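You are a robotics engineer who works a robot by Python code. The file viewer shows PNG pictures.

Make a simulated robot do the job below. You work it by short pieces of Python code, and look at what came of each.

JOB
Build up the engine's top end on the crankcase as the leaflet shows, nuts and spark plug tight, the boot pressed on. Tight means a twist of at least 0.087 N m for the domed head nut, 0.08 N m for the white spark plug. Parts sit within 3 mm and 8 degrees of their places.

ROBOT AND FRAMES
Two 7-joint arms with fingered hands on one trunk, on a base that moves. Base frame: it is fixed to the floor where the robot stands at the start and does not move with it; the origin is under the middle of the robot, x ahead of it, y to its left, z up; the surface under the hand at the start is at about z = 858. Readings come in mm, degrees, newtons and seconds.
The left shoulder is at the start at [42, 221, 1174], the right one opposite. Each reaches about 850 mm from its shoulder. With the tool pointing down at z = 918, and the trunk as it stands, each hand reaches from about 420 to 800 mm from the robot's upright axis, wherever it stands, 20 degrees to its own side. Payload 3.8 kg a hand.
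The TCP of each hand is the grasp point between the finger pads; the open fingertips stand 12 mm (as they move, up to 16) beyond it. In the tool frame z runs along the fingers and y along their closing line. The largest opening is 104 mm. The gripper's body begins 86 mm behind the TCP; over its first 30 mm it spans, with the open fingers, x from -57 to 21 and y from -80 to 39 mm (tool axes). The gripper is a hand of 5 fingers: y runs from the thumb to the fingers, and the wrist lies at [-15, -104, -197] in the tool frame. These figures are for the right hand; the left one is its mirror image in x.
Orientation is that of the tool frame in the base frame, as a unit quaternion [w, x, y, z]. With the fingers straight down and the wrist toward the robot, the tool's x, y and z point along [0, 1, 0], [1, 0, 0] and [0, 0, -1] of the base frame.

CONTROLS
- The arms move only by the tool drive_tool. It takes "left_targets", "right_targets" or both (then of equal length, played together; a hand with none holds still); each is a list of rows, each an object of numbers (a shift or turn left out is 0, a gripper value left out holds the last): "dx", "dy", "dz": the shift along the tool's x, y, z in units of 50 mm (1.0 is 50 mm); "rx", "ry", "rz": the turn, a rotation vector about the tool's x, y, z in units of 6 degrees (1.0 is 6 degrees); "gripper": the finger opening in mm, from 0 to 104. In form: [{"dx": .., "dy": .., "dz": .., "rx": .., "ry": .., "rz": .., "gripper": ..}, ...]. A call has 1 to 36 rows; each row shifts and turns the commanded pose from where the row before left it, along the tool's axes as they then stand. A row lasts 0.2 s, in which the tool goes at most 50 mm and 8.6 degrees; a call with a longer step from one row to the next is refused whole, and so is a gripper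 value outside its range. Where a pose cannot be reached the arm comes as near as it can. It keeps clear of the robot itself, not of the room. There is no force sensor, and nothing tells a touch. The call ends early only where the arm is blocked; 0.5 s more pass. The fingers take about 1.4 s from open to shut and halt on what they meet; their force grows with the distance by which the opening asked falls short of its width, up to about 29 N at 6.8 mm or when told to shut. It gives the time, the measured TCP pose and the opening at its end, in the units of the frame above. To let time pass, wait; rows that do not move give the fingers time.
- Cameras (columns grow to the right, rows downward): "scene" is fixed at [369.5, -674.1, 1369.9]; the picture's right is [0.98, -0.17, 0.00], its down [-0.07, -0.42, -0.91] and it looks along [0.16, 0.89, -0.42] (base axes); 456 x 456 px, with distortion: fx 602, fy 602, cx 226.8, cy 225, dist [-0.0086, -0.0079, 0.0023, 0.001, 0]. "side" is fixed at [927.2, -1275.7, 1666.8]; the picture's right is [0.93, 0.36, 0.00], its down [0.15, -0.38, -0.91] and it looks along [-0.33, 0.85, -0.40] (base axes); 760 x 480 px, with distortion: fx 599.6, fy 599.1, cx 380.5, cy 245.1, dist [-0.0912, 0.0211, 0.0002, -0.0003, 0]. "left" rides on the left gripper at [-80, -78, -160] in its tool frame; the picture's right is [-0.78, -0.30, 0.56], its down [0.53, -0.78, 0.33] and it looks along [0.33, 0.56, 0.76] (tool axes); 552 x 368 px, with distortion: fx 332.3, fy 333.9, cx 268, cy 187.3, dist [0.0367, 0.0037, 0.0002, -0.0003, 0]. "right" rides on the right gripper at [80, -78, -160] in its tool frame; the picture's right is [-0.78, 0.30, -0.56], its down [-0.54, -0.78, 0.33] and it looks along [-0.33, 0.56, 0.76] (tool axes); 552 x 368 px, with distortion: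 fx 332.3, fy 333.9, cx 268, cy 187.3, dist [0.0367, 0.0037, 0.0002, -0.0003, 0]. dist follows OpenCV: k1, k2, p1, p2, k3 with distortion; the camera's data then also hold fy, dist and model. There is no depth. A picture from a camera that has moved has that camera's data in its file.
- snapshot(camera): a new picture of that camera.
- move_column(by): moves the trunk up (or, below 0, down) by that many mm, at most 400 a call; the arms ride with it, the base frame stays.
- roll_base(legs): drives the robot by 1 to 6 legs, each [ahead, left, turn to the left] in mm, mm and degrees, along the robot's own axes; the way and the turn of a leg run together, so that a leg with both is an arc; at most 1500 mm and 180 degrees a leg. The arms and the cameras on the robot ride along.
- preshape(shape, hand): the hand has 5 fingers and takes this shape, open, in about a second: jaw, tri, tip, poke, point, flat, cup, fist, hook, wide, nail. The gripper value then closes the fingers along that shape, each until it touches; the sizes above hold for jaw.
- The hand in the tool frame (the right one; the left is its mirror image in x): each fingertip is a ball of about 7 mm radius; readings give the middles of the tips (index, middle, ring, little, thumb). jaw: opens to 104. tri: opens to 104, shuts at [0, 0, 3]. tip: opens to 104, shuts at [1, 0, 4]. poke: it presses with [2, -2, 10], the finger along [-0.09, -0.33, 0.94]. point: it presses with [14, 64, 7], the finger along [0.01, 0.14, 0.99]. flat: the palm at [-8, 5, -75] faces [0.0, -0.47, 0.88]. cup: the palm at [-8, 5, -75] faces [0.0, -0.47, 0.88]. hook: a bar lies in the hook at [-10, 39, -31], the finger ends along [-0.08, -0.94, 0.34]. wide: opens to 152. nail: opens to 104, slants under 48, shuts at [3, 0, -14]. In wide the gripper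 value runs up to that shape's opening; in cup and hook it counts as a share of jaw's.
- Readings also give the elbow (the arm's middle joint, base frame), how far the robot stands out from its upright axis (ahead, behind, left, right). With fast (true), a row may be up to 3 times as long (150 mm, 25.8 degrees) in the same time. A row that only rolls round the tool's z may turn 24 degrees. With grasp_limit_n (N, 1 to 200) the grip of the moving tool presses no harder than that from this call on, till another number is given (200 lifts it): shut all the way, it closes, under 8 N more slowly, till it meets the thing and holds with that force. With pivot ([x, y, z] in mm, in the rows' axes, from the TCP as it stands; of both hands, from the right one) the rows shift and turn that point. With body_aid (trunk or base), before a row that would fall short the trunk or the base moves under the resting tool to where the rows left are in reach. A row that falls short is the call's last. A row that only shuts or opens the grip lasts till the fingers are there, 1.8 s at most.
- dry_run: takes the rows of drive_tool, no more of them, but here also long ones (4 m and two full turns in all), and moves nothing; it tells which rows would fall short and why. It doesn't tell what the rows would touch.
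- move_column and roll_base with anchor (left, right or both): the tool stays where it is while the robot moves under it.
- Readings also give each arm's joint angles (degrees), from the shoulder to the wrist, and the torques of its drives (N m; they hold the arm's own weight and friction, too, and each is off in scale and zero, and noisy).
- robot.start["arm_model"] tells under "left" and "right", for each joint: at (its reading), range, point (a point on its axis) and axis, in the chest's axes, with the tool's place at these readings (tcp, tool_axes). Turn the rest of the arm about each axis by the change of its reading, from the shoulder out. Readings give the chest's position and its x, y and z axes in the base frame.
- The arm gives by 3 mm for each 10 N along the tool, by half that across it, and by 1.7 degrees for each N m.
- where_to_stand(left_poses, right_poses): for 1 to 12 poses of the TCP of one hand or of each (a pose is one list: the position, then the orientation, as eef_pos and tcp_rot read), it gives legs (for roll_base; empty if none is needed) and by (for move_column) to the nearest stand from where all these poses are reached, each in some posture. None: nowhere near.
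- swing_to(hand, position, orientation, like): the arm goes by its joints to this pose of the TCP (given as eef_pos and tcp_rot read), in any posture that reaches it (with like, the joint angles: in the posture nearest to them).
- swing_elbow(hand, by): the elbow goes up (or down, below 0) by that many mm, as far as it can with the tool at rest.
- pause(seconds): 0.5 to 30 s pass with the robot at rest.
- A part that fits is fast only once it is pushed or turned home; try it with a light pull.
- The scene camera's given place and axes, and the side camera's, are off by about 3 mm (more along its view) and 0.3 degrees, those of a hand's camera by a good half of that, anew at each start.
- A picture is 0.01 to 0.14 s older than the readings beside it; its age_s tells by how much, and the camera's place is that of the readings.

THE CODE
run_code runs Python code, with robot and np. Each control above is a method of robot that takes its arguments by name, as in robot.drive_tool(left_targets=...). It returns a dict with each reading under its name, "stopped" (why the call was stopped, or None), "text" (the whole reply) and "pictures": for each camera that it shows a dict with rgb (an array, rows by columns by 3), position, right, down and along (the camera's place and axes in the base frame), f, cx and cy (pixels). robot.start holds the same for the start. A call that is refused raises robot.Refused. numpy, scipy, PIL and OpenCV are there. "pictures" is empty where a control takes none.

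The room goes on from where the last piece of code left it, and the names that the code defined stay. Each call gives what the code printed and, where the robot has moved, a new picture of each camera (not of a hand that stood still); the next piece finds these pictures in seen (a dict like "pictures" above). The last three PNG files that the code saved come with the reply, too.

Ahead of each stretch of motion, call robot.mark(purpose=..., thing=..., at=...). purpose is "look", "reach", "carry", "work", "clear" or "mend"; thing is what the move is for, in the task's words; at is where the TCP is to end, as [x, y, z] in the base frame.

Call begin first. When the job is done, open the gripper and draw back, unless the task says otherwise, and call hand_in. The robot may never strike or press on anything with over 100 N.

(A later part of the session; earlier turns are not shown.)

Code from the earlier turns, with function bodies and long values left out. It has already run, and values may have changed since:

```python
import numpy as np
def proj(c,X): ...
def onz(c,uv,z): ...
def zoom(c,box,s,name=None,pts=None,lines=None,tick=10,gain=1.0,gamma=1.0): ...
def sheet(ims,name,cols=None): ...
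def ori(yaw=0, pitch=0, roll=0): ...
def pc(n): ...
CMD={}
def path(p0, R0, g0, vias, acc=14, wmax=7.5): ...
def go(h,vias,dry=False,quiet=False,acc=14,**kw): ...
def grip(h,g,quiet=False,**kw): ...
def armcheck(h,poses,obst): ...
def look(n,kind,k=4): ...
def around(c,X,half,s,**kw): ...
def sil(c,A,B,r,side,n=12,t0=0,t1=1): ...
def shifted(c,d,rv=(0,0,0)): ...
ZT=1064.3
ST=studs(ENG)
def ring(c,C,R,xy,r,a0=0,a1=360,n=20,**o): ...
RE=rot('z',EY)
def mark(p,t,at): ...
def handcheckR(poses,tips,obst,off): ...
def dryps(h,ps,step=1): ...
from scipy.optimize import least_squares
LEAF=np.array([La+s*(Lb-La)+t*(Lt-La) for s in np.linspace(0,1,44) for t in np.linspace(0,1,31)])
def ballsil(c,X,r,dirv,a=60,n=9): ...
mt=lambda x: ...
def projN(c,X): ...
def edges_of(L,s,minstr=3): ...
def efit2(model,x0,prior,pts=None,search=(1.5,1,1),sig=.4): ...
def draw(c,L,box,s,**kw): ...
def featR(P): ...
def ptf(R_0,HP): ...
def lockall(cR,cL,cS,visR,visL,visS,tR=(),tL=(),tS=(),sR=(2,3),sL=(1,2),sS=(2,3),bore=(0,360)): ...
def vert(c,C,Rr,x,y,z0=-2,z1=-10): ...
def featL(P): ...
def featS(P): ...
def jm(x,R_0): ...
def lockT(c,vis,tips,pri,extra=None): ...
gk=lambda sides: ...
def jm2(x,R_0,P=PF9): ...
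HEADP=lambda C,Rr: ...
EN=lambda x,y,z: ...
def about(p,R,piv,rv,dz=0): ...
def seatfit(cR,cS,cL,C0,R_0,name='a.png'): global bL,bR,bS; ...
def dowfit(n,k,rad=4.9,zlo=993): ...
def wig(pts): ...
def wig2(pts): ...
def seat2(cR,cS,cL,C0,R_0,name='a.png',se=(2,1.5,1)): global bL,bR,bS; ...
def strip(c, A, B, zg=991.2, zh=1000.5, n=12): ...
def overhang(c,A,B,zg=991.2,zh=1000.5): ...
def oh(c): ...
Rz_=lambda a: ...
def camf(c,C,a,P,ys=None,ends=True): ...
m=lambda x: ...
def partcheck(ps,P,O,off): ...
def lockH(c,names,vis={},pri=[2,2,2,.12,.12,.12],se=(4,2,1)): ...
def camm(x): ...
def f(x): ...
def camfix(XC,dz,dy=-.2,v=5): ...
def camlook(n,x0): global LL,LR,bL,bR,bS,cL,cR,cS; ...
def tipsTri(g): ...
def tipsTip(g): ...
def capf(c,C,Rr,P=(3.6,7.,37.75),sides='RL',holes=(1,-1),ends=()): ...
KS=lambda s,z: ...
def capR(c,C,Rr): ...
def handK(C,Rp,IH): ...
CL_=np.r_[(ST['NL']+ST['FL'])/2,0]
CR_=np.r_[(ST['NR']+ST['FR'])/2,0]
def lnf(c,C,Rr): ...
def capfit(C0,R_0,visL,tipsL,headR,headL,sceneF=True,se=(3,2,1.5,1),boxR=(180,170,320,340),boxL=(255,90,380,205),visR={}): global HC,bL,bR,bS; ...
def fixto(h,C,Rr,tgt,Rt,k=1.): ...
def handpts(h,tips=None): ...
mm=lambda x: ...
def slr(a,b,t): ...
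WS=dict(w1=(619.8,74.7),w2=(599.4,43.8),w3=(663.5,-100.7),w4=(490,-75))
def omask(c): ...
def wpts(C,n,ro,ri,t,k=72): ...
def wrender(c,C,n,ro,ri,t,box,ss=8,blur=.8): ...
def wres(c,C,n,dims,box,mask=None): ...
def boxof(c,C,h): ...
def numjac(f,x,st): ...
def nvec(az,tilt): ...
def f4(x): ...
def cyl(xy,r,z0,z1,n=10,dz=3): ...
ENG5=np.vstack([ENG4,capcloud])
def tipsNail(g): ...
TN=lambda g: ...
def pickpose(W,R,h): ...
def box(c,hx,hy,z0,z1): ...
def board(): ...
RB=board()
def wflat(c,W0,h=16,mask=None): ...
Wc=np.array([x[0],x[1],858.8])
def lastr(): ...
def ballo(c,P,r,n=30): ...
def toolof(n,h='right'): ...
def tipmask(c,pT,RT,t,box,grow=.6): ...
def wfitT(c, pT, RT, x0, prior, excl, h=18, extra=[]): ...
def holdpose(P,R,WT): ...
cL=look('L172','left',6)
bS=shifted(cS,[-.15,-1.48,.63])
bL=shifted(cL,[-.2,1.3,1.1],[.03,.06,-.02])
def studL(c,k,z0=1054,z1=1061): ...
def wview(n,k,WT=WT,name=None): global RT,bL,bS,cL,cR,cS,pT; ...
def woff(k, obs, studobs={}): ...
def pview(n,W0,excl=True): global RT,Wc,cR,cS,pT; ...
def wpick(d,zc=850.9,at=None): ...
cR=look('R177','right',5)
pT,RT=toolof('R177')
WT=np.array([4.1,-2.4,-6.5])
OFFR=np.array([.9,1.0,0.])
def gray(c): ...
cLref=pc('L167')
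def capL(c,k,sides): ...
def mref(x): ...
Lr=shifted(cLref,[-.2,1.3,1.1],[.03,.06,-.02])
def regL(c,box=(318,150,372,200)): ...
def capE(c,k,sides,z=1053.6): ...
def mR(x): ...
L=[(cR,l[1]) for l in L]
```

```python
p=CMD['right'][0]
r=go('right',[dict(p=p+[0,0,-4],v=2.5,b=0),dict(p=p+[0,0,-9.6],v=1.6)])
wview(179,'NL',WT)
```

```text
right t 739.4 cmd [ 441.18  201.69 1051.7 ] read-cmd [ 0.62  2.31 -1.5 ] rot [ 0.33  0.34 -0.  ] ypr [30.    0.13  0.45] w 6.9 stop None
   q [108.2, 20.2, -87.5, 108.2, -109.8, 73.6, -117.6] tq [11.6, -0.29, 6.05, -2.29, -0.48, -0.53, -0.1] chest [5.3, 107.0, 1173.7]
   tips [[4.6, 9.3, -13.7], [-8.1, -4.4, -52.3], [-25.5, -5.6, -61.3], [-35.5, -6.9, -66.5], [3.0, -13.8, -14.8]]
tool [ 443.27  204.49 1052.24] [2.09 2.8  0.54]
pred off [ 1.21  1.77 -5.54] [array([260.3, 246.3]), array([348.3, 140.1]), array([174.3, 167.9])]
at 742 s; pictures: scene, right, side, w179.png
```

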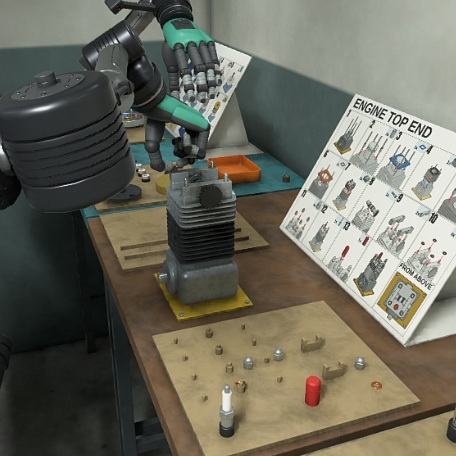

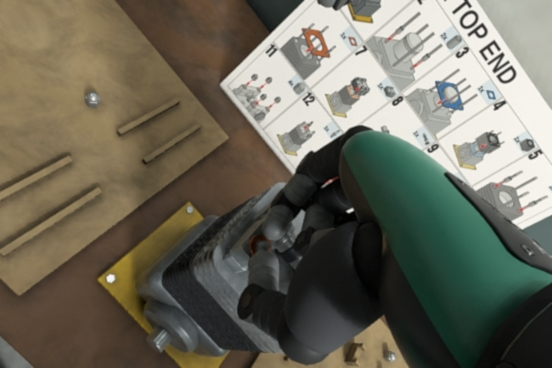

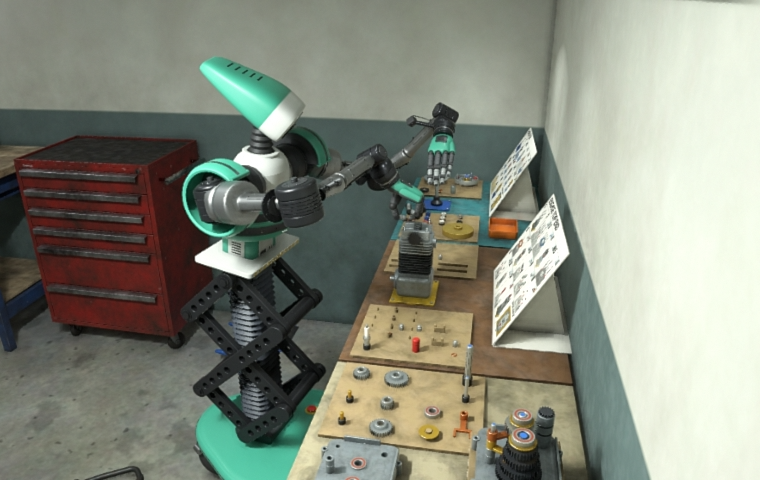

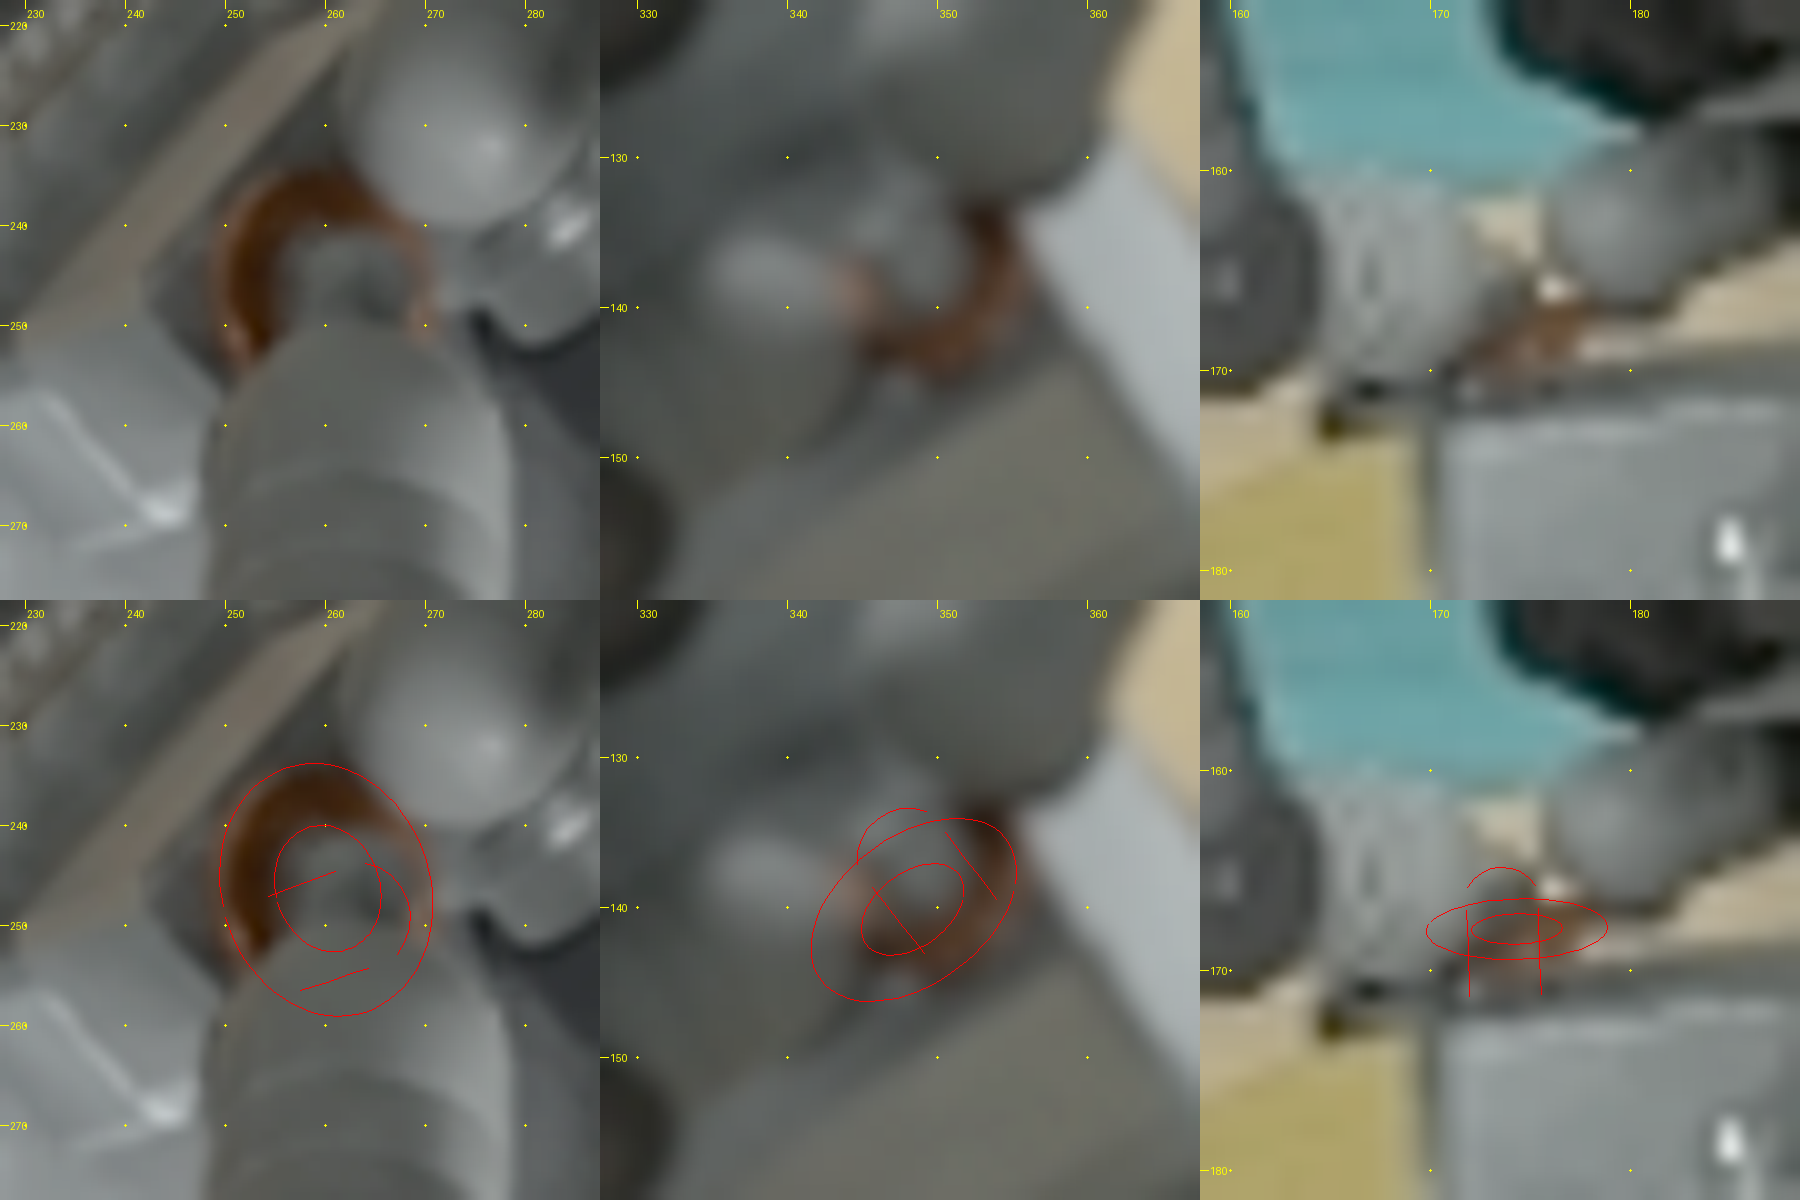

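```python
mark('clear','copper washer',CMD['right'][0]+[0,0,25])
r=grip('right',24); p=CMD['right'][0]
wview(180,'NL',WT)
WS['w3']=(664.8,-100.9)
Rw=ori(8,0); pw=pickpose(WS['w3'],Rw,4.5)-[.8,1.6,-.3]; R0_=CMD['right'][1]
vi=[dict(p=p+[0,0,34],R=R0_,g=24,v=12,b=12),dict(p=np.array([520,100,1095.]),R=slr(R0_,Rw,.4),v=28,b=40),dict(p=np.array([650,-80,980.]),R=Rw,v=32,b=40),dict(p=pw+[0,0,40],R=Rw,v=24,b=15),dict(p=pw,R=Rw,v=8)]
ps=path(*CMD['right'],24,vi); print(len(ps),dryps('right',ps+[(pw-[0,0,6],Rw,24)]).split('\n')[0])
armcheck('right',ps+[(pw-[0,0,5],Rw,24)],ENG5); print(handcheckR(ps[3:],TN(24),ENG5,OFFR),handcheckR(ps+[(pw-[0,0,6],Rw,24)],TN(24),RB,OFFR),handcheckR(ps,TN(24),LEAF,OFFR))
```

```text
right t 743.2 cmd [ 441.18  201.69 1051.7 ] read-cmd [ 0.82  2.41 -1.7 ] rot [0.17 0.3  0.16] ypr [30.16  0.17  0.3 ] w 23.4 stop None
   q [108.2, 20.2, -87.5, 108.2, -109.8, 73.6, -117.7] tq [12.57, -0.77, 6.3, -2.24, -0.59, -0.36, -0.09] chest [5.2, 107.1, 1173.7]
   tips [[2.9, 19.9, -12.5], [-8.7, -4.3, -46.5], [-25.2, -7.0, -56.0], [-35.8, -7.8, -61.6], [2.9, -19.8, -15.2]]
tool [ 443.29  204.57 1052.25] [2.11 2.88 0.55]
pred off [ 1.22  1.85 -5.53] [array([260.3, 246.3]), array([348.3, 140.2]), array([174.4, 167.9])]
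25 every row is in reach
{'fore': 171, 'wrist': 107, 'cam': 122, 'upper': 331} q [  87.   41.  -95.   73. -115.   45. -144.] e 0.0
(np.float64(35.1), 1, 19, array([ 450.,  147., 1062.])) (np.float64(23.2), 24, 20, array([622., -75., 878.])) (np.float64(74.7), 24, 0, array([752., -19., 868.]))
at 746 s; pictures: scene, right, side, w180.png
```

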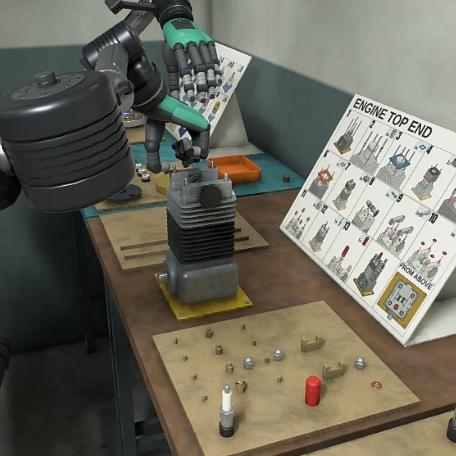

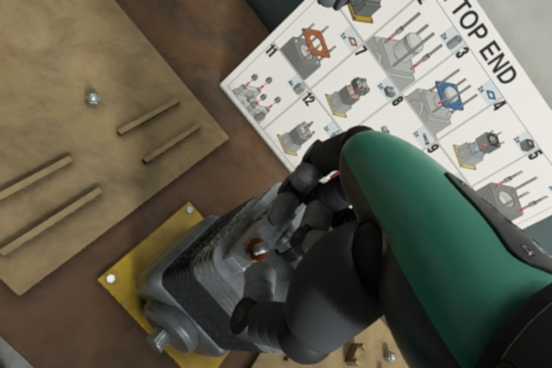

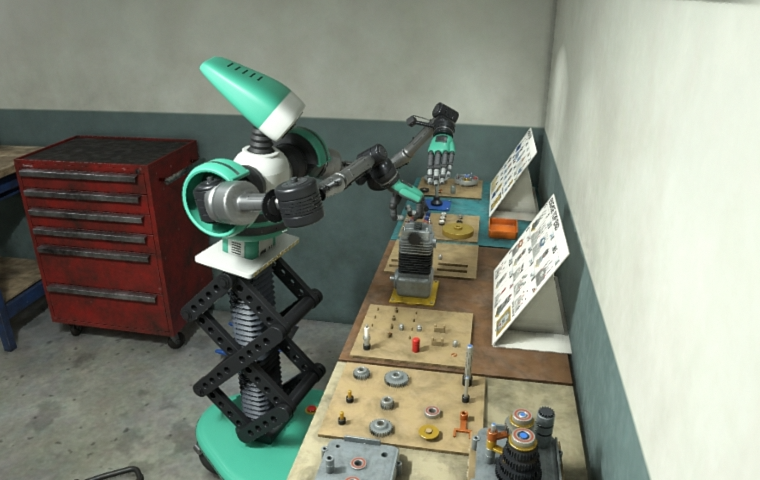

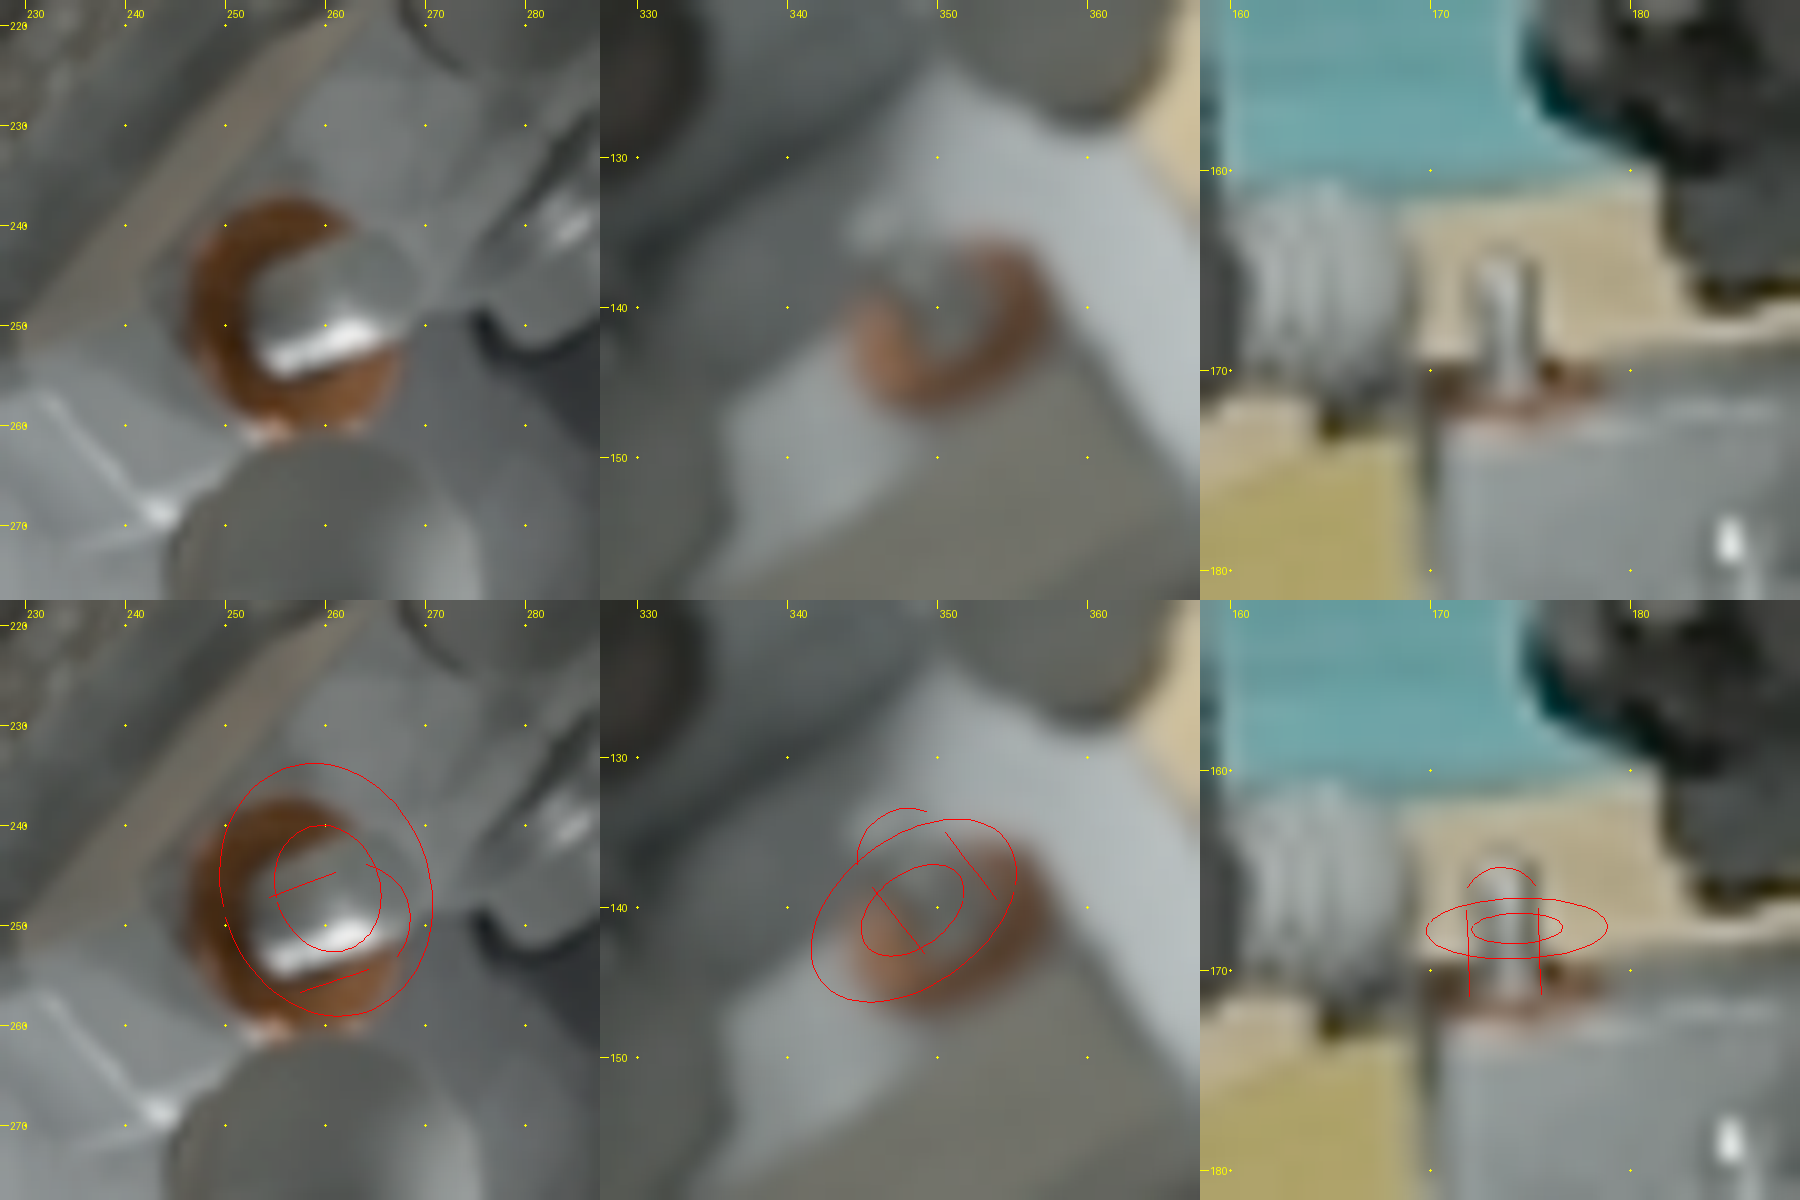

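```python
mark('reach','copper washer',pw-[0,0,6])
r=go('right',vi); pview(181,WS['w3'])
```

```text
right t 751.6 cmd [ 664.15 -106.68  857.3 ] read-cmd [ 0.35  4.78 -2.  ] rot [0.15 0.17 0.19] ypr [8.19 0.15 0.17] w 23.4 stop None
   q [87.2, 40.5, -94.7, 73.2, -114.6, 45.1, -144.5] tq [15.29, -1.05, 6.03, -1.07, -0.13, -0.74, -0.15] chest [4.5, 106.4, 1173.8]
   tips [[2.9, 19.9, -12.5], [-7.6, -4.5, -47.1], [-25.1, -7.2, -55.2], [-36.4, -7.5, -60.8], [2.9, -19.8, -15.2]]
tool [ 664.34 -102.86  856.57] [ 0.18  3.82 -0.73]
[ 662.7  -101.06    7.06] in tool [ 2.03 -1.36 -2.22] [259.71 247.95]
at 753 s; pictures: scene, right, side, p181.png
```

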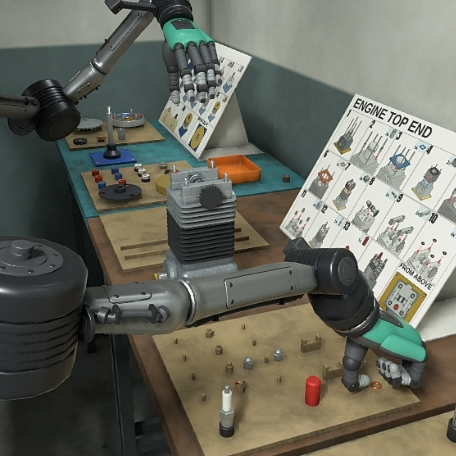

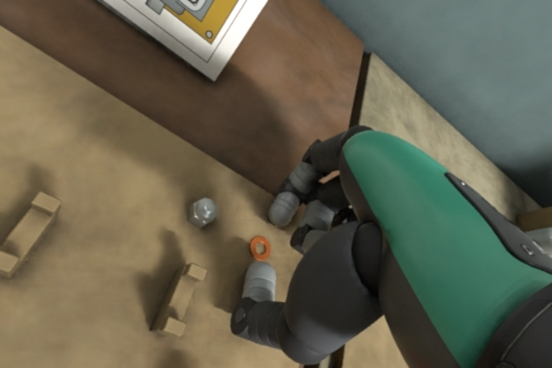

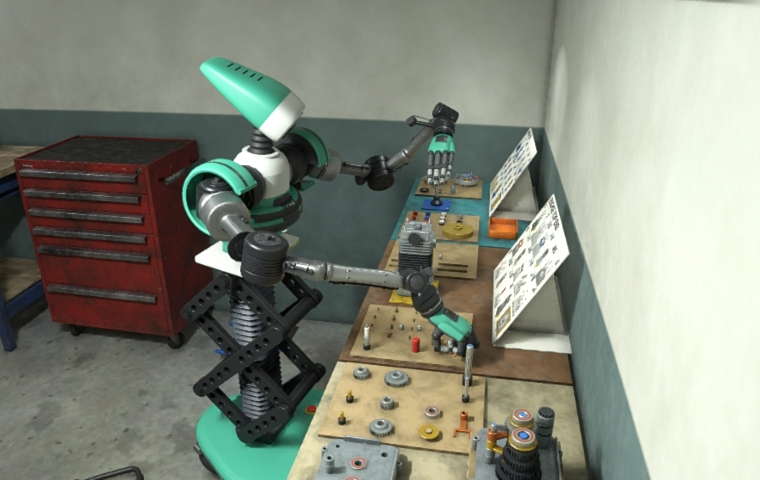

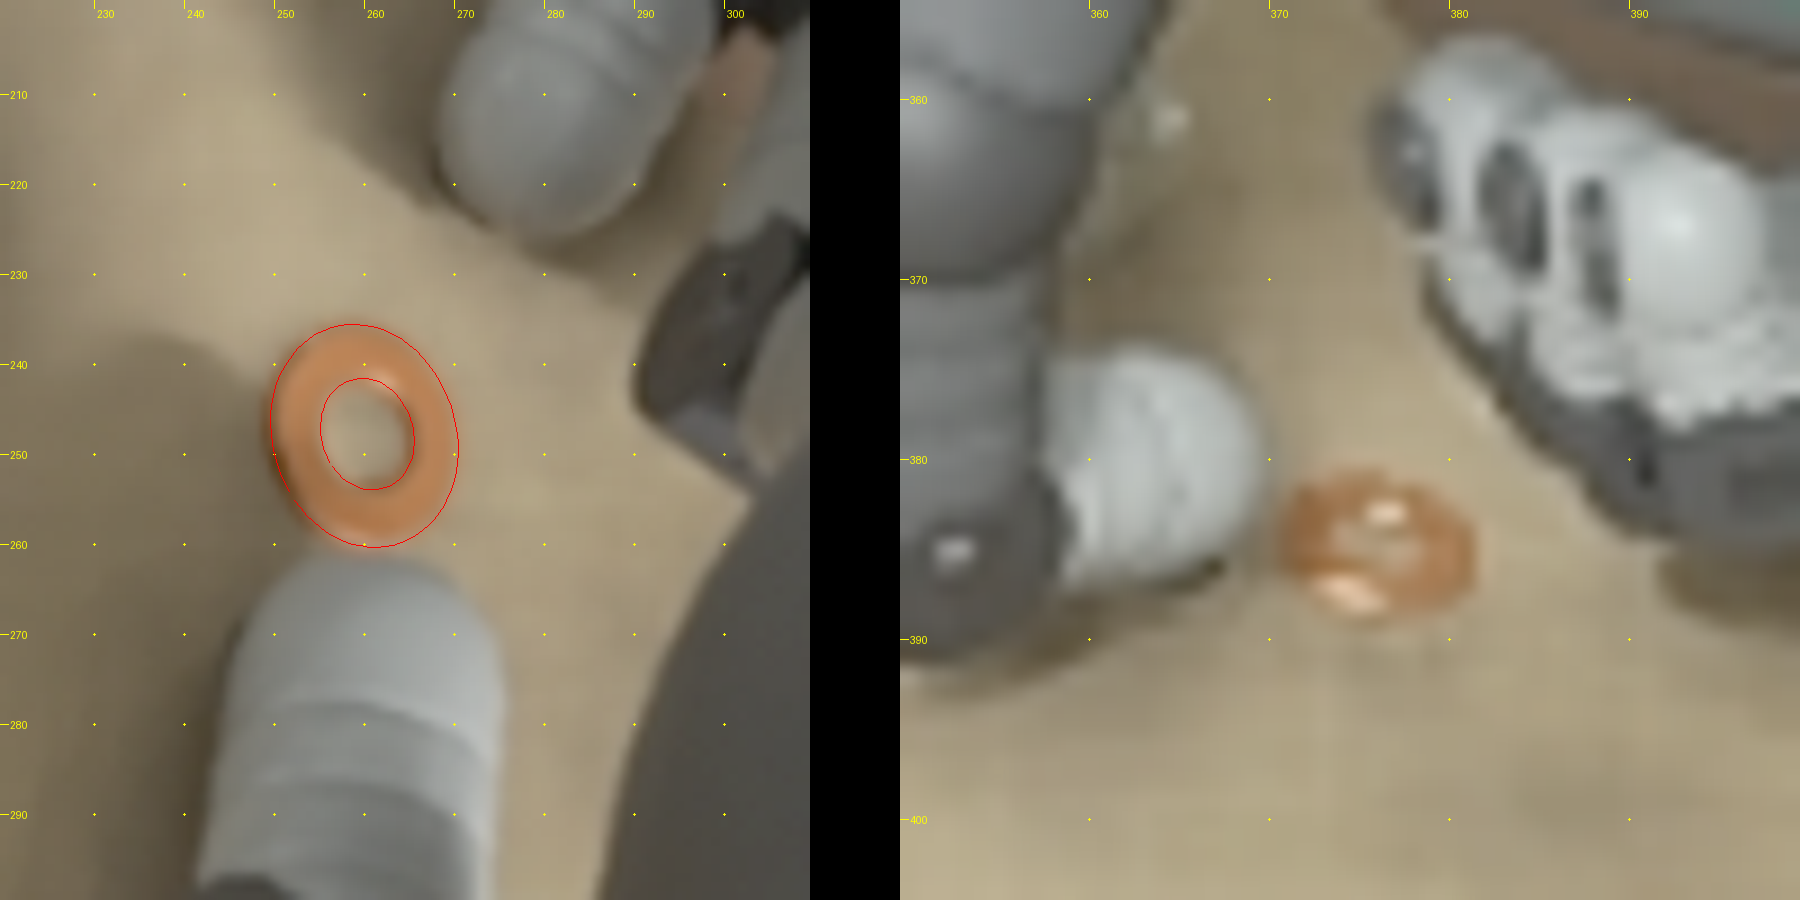

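```python
wpick(RT@np.array([-.7,-1.0,0]),851.2,[*ST['FR'],1053])
cR=look('R182','right',5); cS=look('S182','scene',5); pT,RT=toolof('R182')
sheet([draw(cR,[],(220,200,310,300),9,gamma=.6),around(cS,pT+RT@WT,25,18,gamma=.6)],'w182.png')
```

```text
right t 756.0 cmd [ 663.26 -107.52  851.2 ] read-cmd [2.34 2.72 0.6 ] rot [0.16 0.01 0.19] ypr [ 8.19 -0.01  0.16] w 23.8 stop None
   q [86.7, 40.5, -94.7, 72.7, -114.7, 44.4, -144.8] tq [13.42, -0.64, 4.78, 0.14, -0.13, -0.4, -0.1] chest [4.3, 106.5, 1173.8]
   tips [[3.8, 19.0, -13.9], [-7.6, -4.5, -47.1], [-25.1, -7.2, -55.2], [-36.4, -7.5, -60.8], [2.9, -19.8, -15.2]]
right t 757.1 cmd [ 663.26 -107.52  851.2 ] read-cmd [2.14 3.22 0.7 ] rot [0.24 0.1  0.19] ypr [8.19 0.06 0.25] w 8.8 stop None
   q [86.7, 40.5, -94.7, 72.8, -114.7, 44.4, -144.7] tq [13.26, -0.47, 4.26, -0.27, -0.15, -0.18, -0.11] chest [4.3, 106.7, 1173.8]
   tips [[4.2, 9.4, -13.5], [-7.6, -4.5, -47.1], [-25.1, -7.2, -55.2], [-36.4, -7.5, -60.8], [2.6, -12.4, -15.1]]
right t 758.9 cmd [ 663.26 -107.52  875.2 ] read-cmd [ 0.24  3.12 -2.  ] rot [0.15 0.17 0.19] ypr [8.19 0.15 0.17] w 0.0 stop None
   q [88.6, 41.7, -94.0, 74.7, -113.8, 46.8, -145.1] tq [15.49, -1.16, 6.01, -0.9, -0.15, -0.66, -0.18] chest [4.4, 106.4, 1173.7]
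   tips [[4.9, 4.0, -13.7], [-8.1, -2.7, -55.6], [-24.5, -6.0, -62.8], [-36.6, -7.4, -68.7], [3.1, -8.2, -14.6]]
at 760 s; pictures: scene, right, side, w182.png
```

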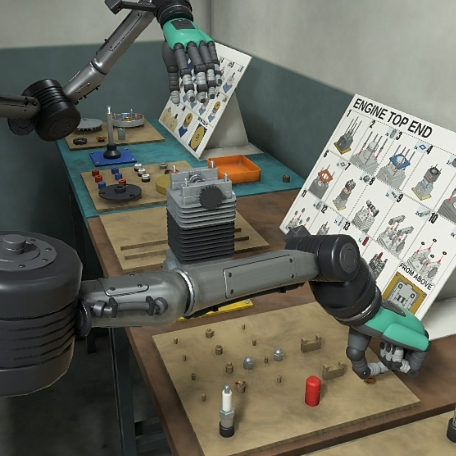

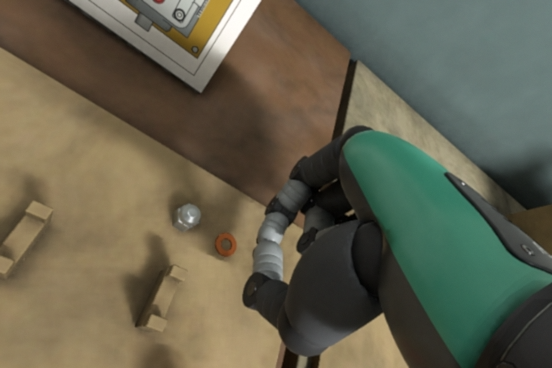

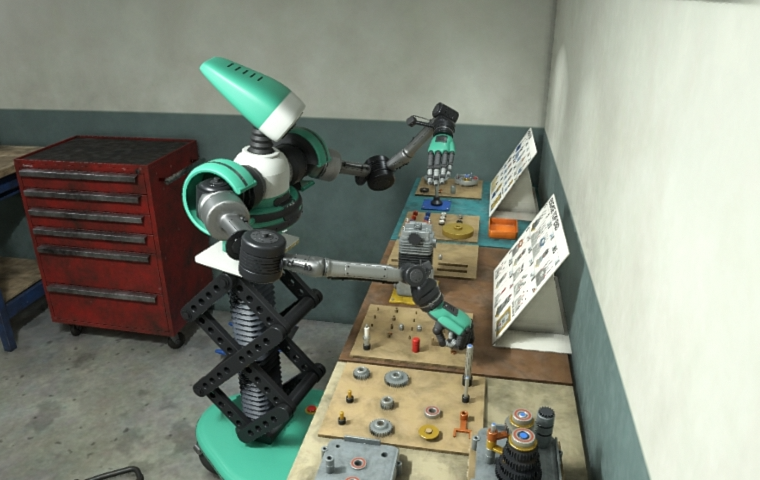

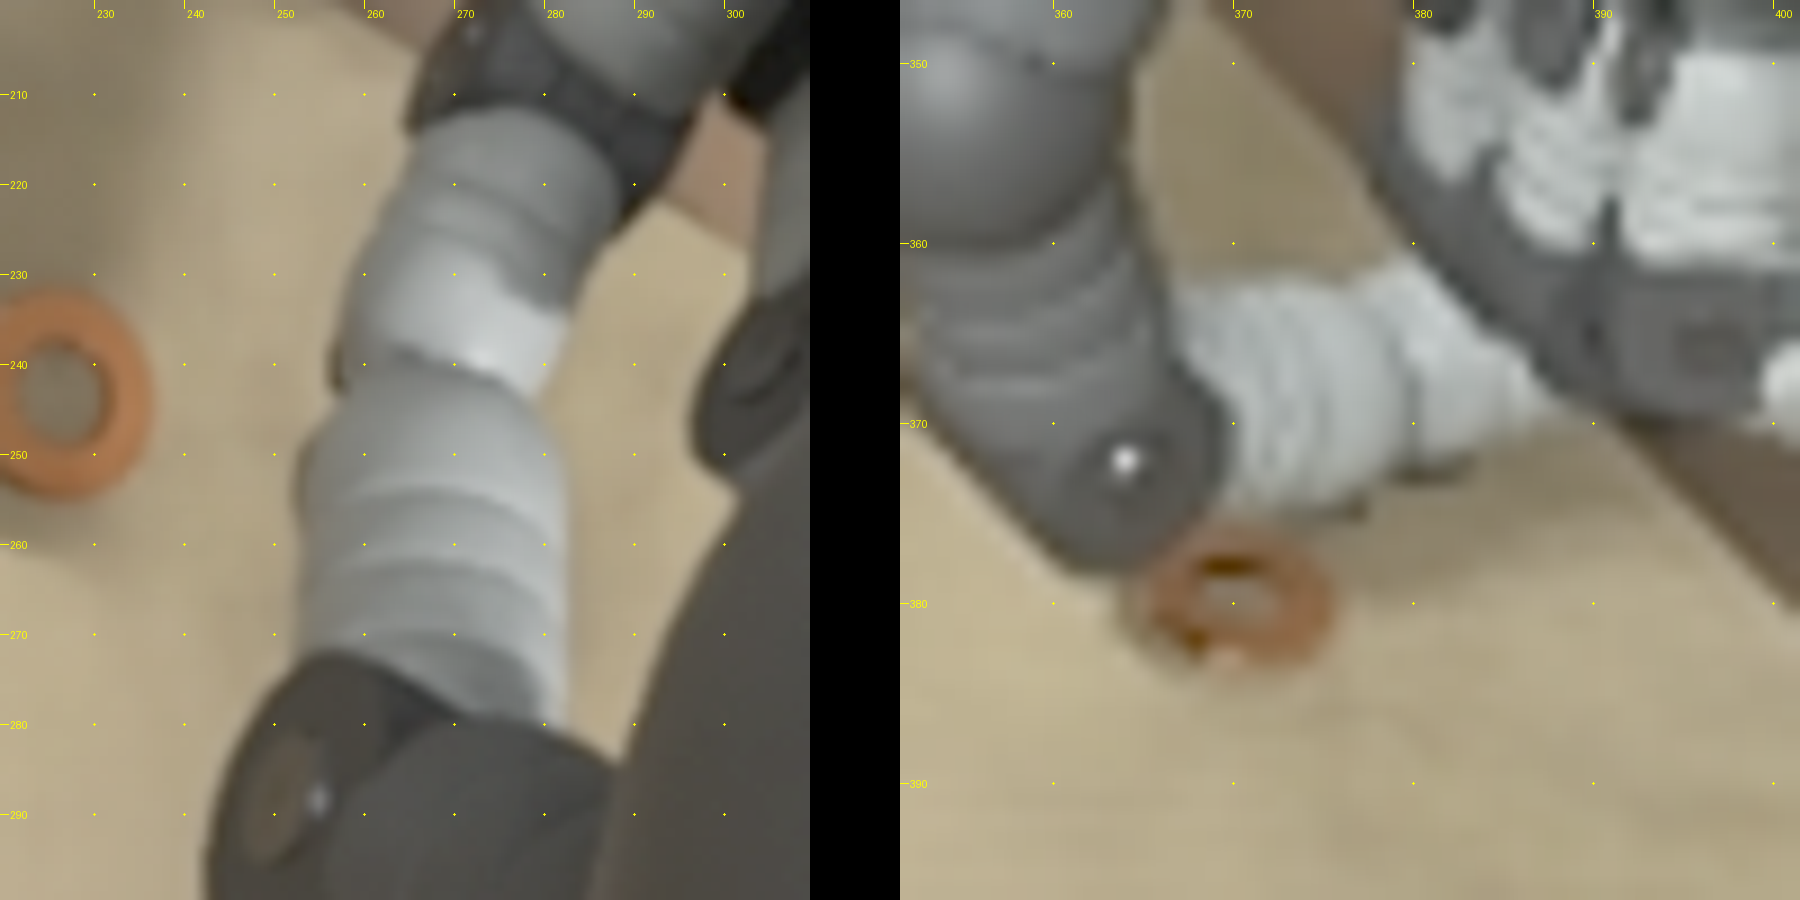

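```python
W=onz(cR,(225.7,243.3),858.8); x=wflat(cR,W[:2],15); print(x, onz(shifted(cS,[-.15,-1.48,.63]),(370.3,380),859))
WS['w3']=tuple(x[:2])
def intool(uv,z):
    P=onz(cR,uv,(pT+RT@np.array([0,0,z]))[2]); return ((P-pT)@RT).round(2)
for uv,z in [((263.9,242.9),-7.8),((262.4,244.7),-7.8),((261.8,245.6),-7),((259.5,246),-7),((261.1,247.3),-6.5)]: print(uv,intool(uv,z))
# nut next to it
print(onz(cR,(186.5,216),865))
c=pc('R181'); sheet([zoom(c,(180,190,230,240),14,gamma=.8),zoom(cR,(160,190,210,240),14,gamma=.8)],'a.png')
```

```text
[661.13 -90.03   6.91] [660.26 -91.54 859.  ]
(263.9, 242.9) [ 3.35 -0.12 -7.79]
(262.4, 244.7) [ 3.86 -1.54 -7.79]
(261.8, 245.6) [ 3.63 -1.8  -6.99]
(259.5, 246) [ 4.89 -2.73 -6.99]
(261.1, 247.3) [ 3.45 -2.66 -6.49]
[656.4  -60.98 865.  ]
at 760 s; pictures: a.png
```

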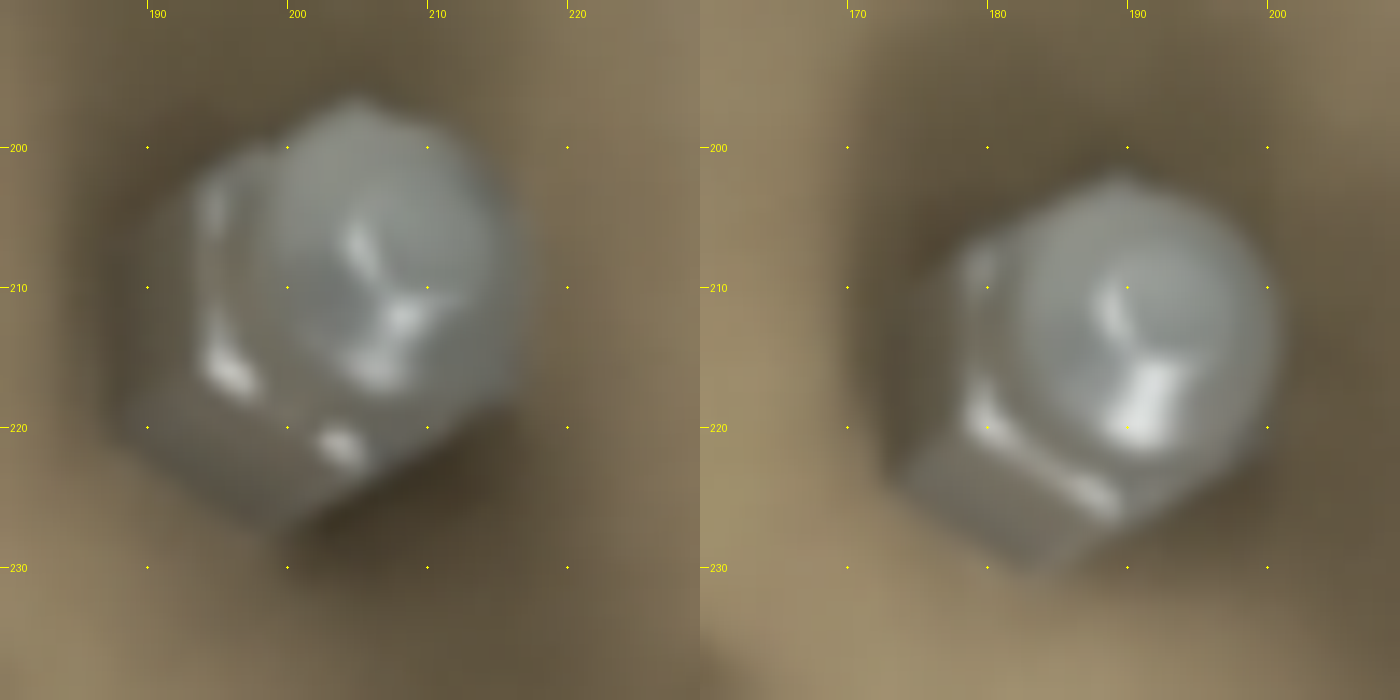

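```python
NX=np.array([2.8,-.6,-5.5]); Rw=ori(16,0); Wn_=np.array([*WS['w3'],0])
off=pT-CMD['right'][0]; print(off)
pw=np.array([*WS['w3'],858+3.5])-Rw@NX-[off[0]+.8,off[1],-1.0]; p=CMD['right'][0]
print(handcheckR([(pw-[0,0,5],Rw,24)],TN(24),RB,np.array([1,3,0])))
mark('mend','copper washer',pw-[0,0,5])
r=go('right',[dict(p=pw+[0,0,14],R=Rw,g=24,v=4,b=3),dict(p=pw,R=Rw,g=24,v=5)]); pview(183,WS['w3'])
```

```text
[ 2.45  1.85 -2.79]
(np.float64(12.8), 0, 13, array([633., -73., 878.]))
right t 762.3 cmd [659.23 -94.41 857.  ] read-cmd [ 2.07  4.21 -1.5 ] rot [ 0.07  0.09 -0.06] ypr [15.94  0.07  0.09] w 24.7 stop None
   q [86.5, 40.4, -93.6, 72.6, -108.9, 43.2, -155.8] tq [15.5, -0.64, 5.99, -0.15, -0.24, -0.75, -0.03] chest [4.6, 106.4, 1173.7]
   tips [[1.6, 18.7, -13.7], [-9.5, -3.7, -47.2], [-24.6, -7.4, -54.9], [-35.7, -8.1, -61.4], [3.2, -19.9, -15.6]]
tool [661.41 -90.73 855.28] [ 2.18  3.68 -1.72]
[659.74 -89.64   6.96] in tool [ 1.51 -1.31 -3.52] [261.68 247.86]
at 764 s; pictures: scene, right, side, p183.png
```

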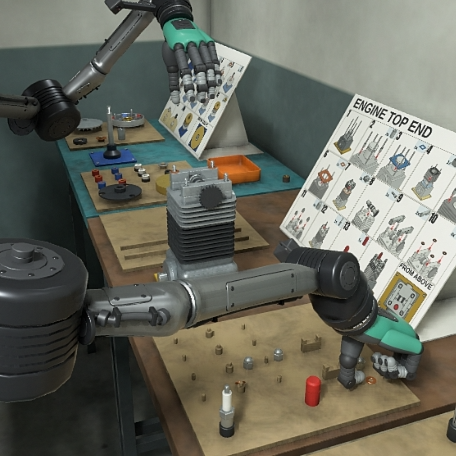

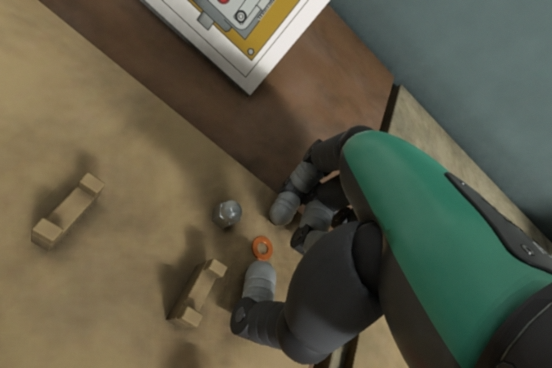

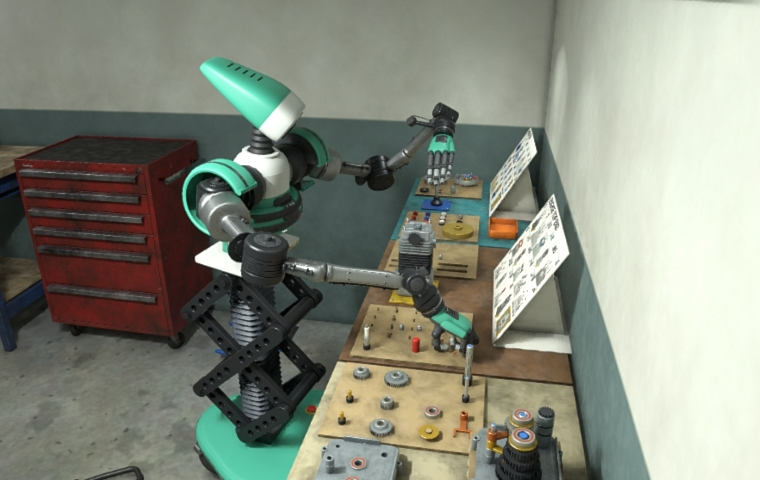

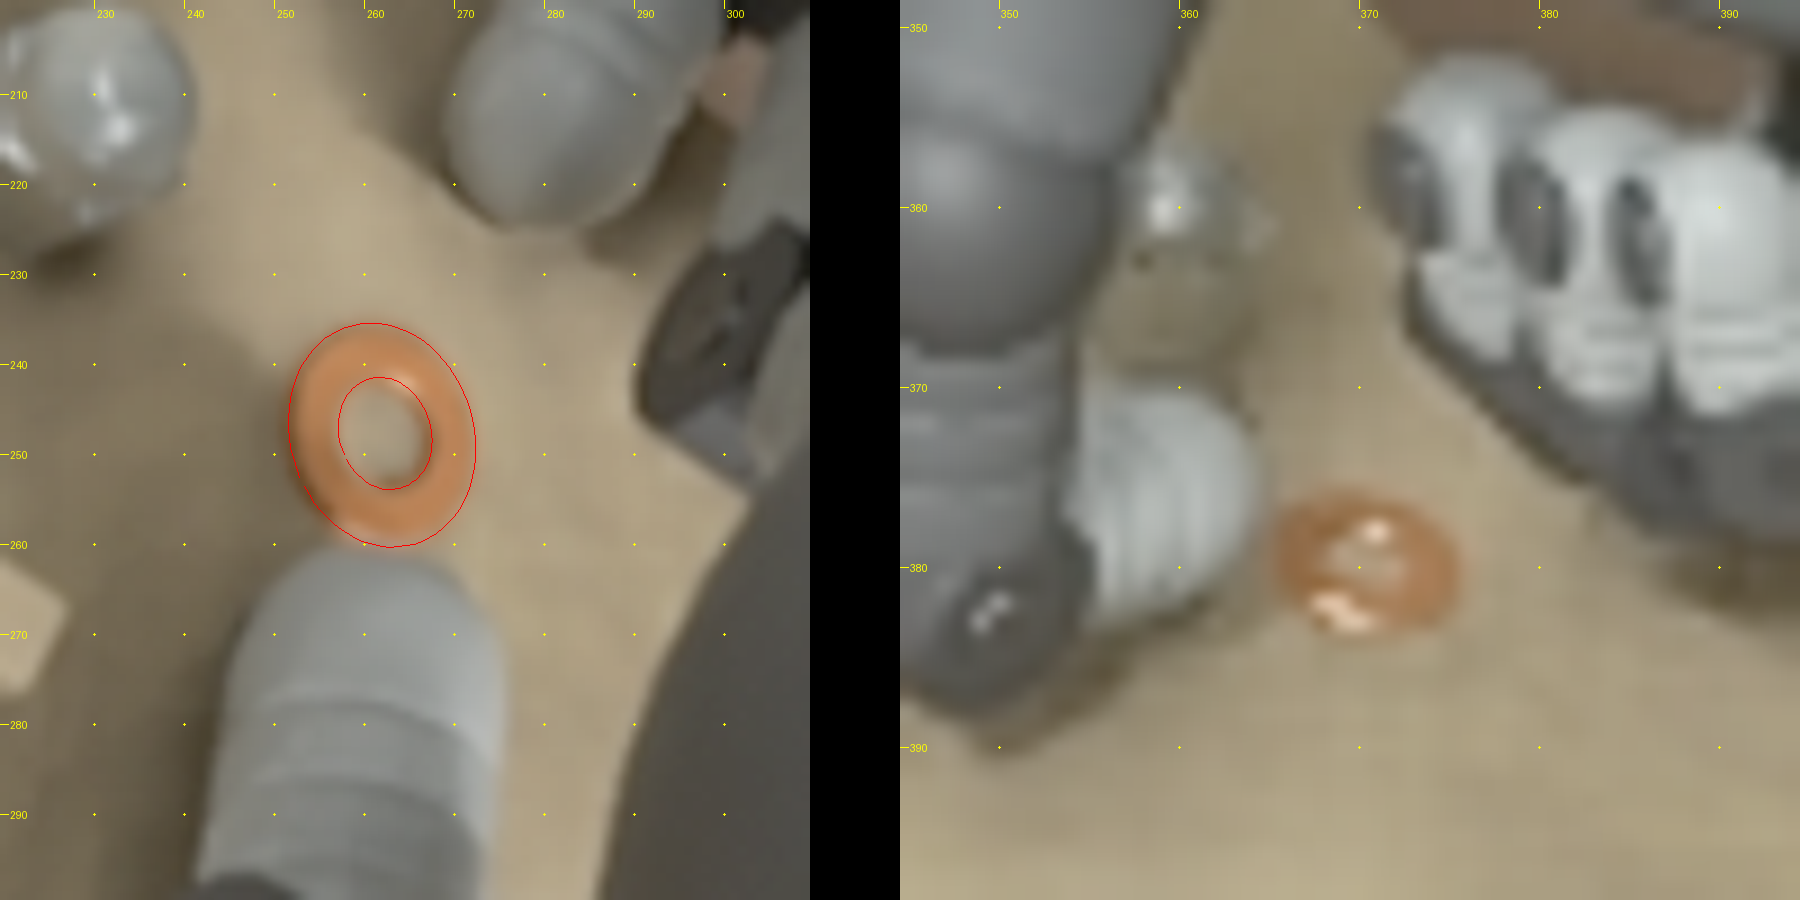

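```python
p=CMD['right'][0]+RT@np.array([0,-.8,0]); p[2]=850.8
go('right',[dict(p=p,v=3)]); pview(184,WS['w3']); print(intool(proj(cR,Wc),-7.8))
```

```text
right t 766.7 cmd [658.46 -94.63 850.8 ] read-cmd [0.14 2.33 0.1 ] rot [ 0.07  0.09 -0.06] ypr [15.94  0.07  0.09] w 24.6 stop None
   q [86.1, 40.6, -93.7, 72.8, -109.4, 42.7, -155.5] tq [13.43, -1.45, 5.07, -0.52, 0.03, -0.42, -0.15] chest [4.2, 106.4, 1173.8]
   tips [[1.6, 18.7, -13.7], [-9.5, -3.7, -47.2], [-24.6, -7.4, -54.9], [-35.7, -8.1, -61.4], [3.2, -19.9, -15.6]]
tool [658.87 -92.8  850.41] [ 0.41  1.83 -0.39]
[658.11 -90.64   6.95] in tool [ 2.3  -0.12 -8.38] [265.95 243.59]
[ 2.    0.18 -7.8 ]
at 768 s; pictures: scene, right, side, p184.png
```

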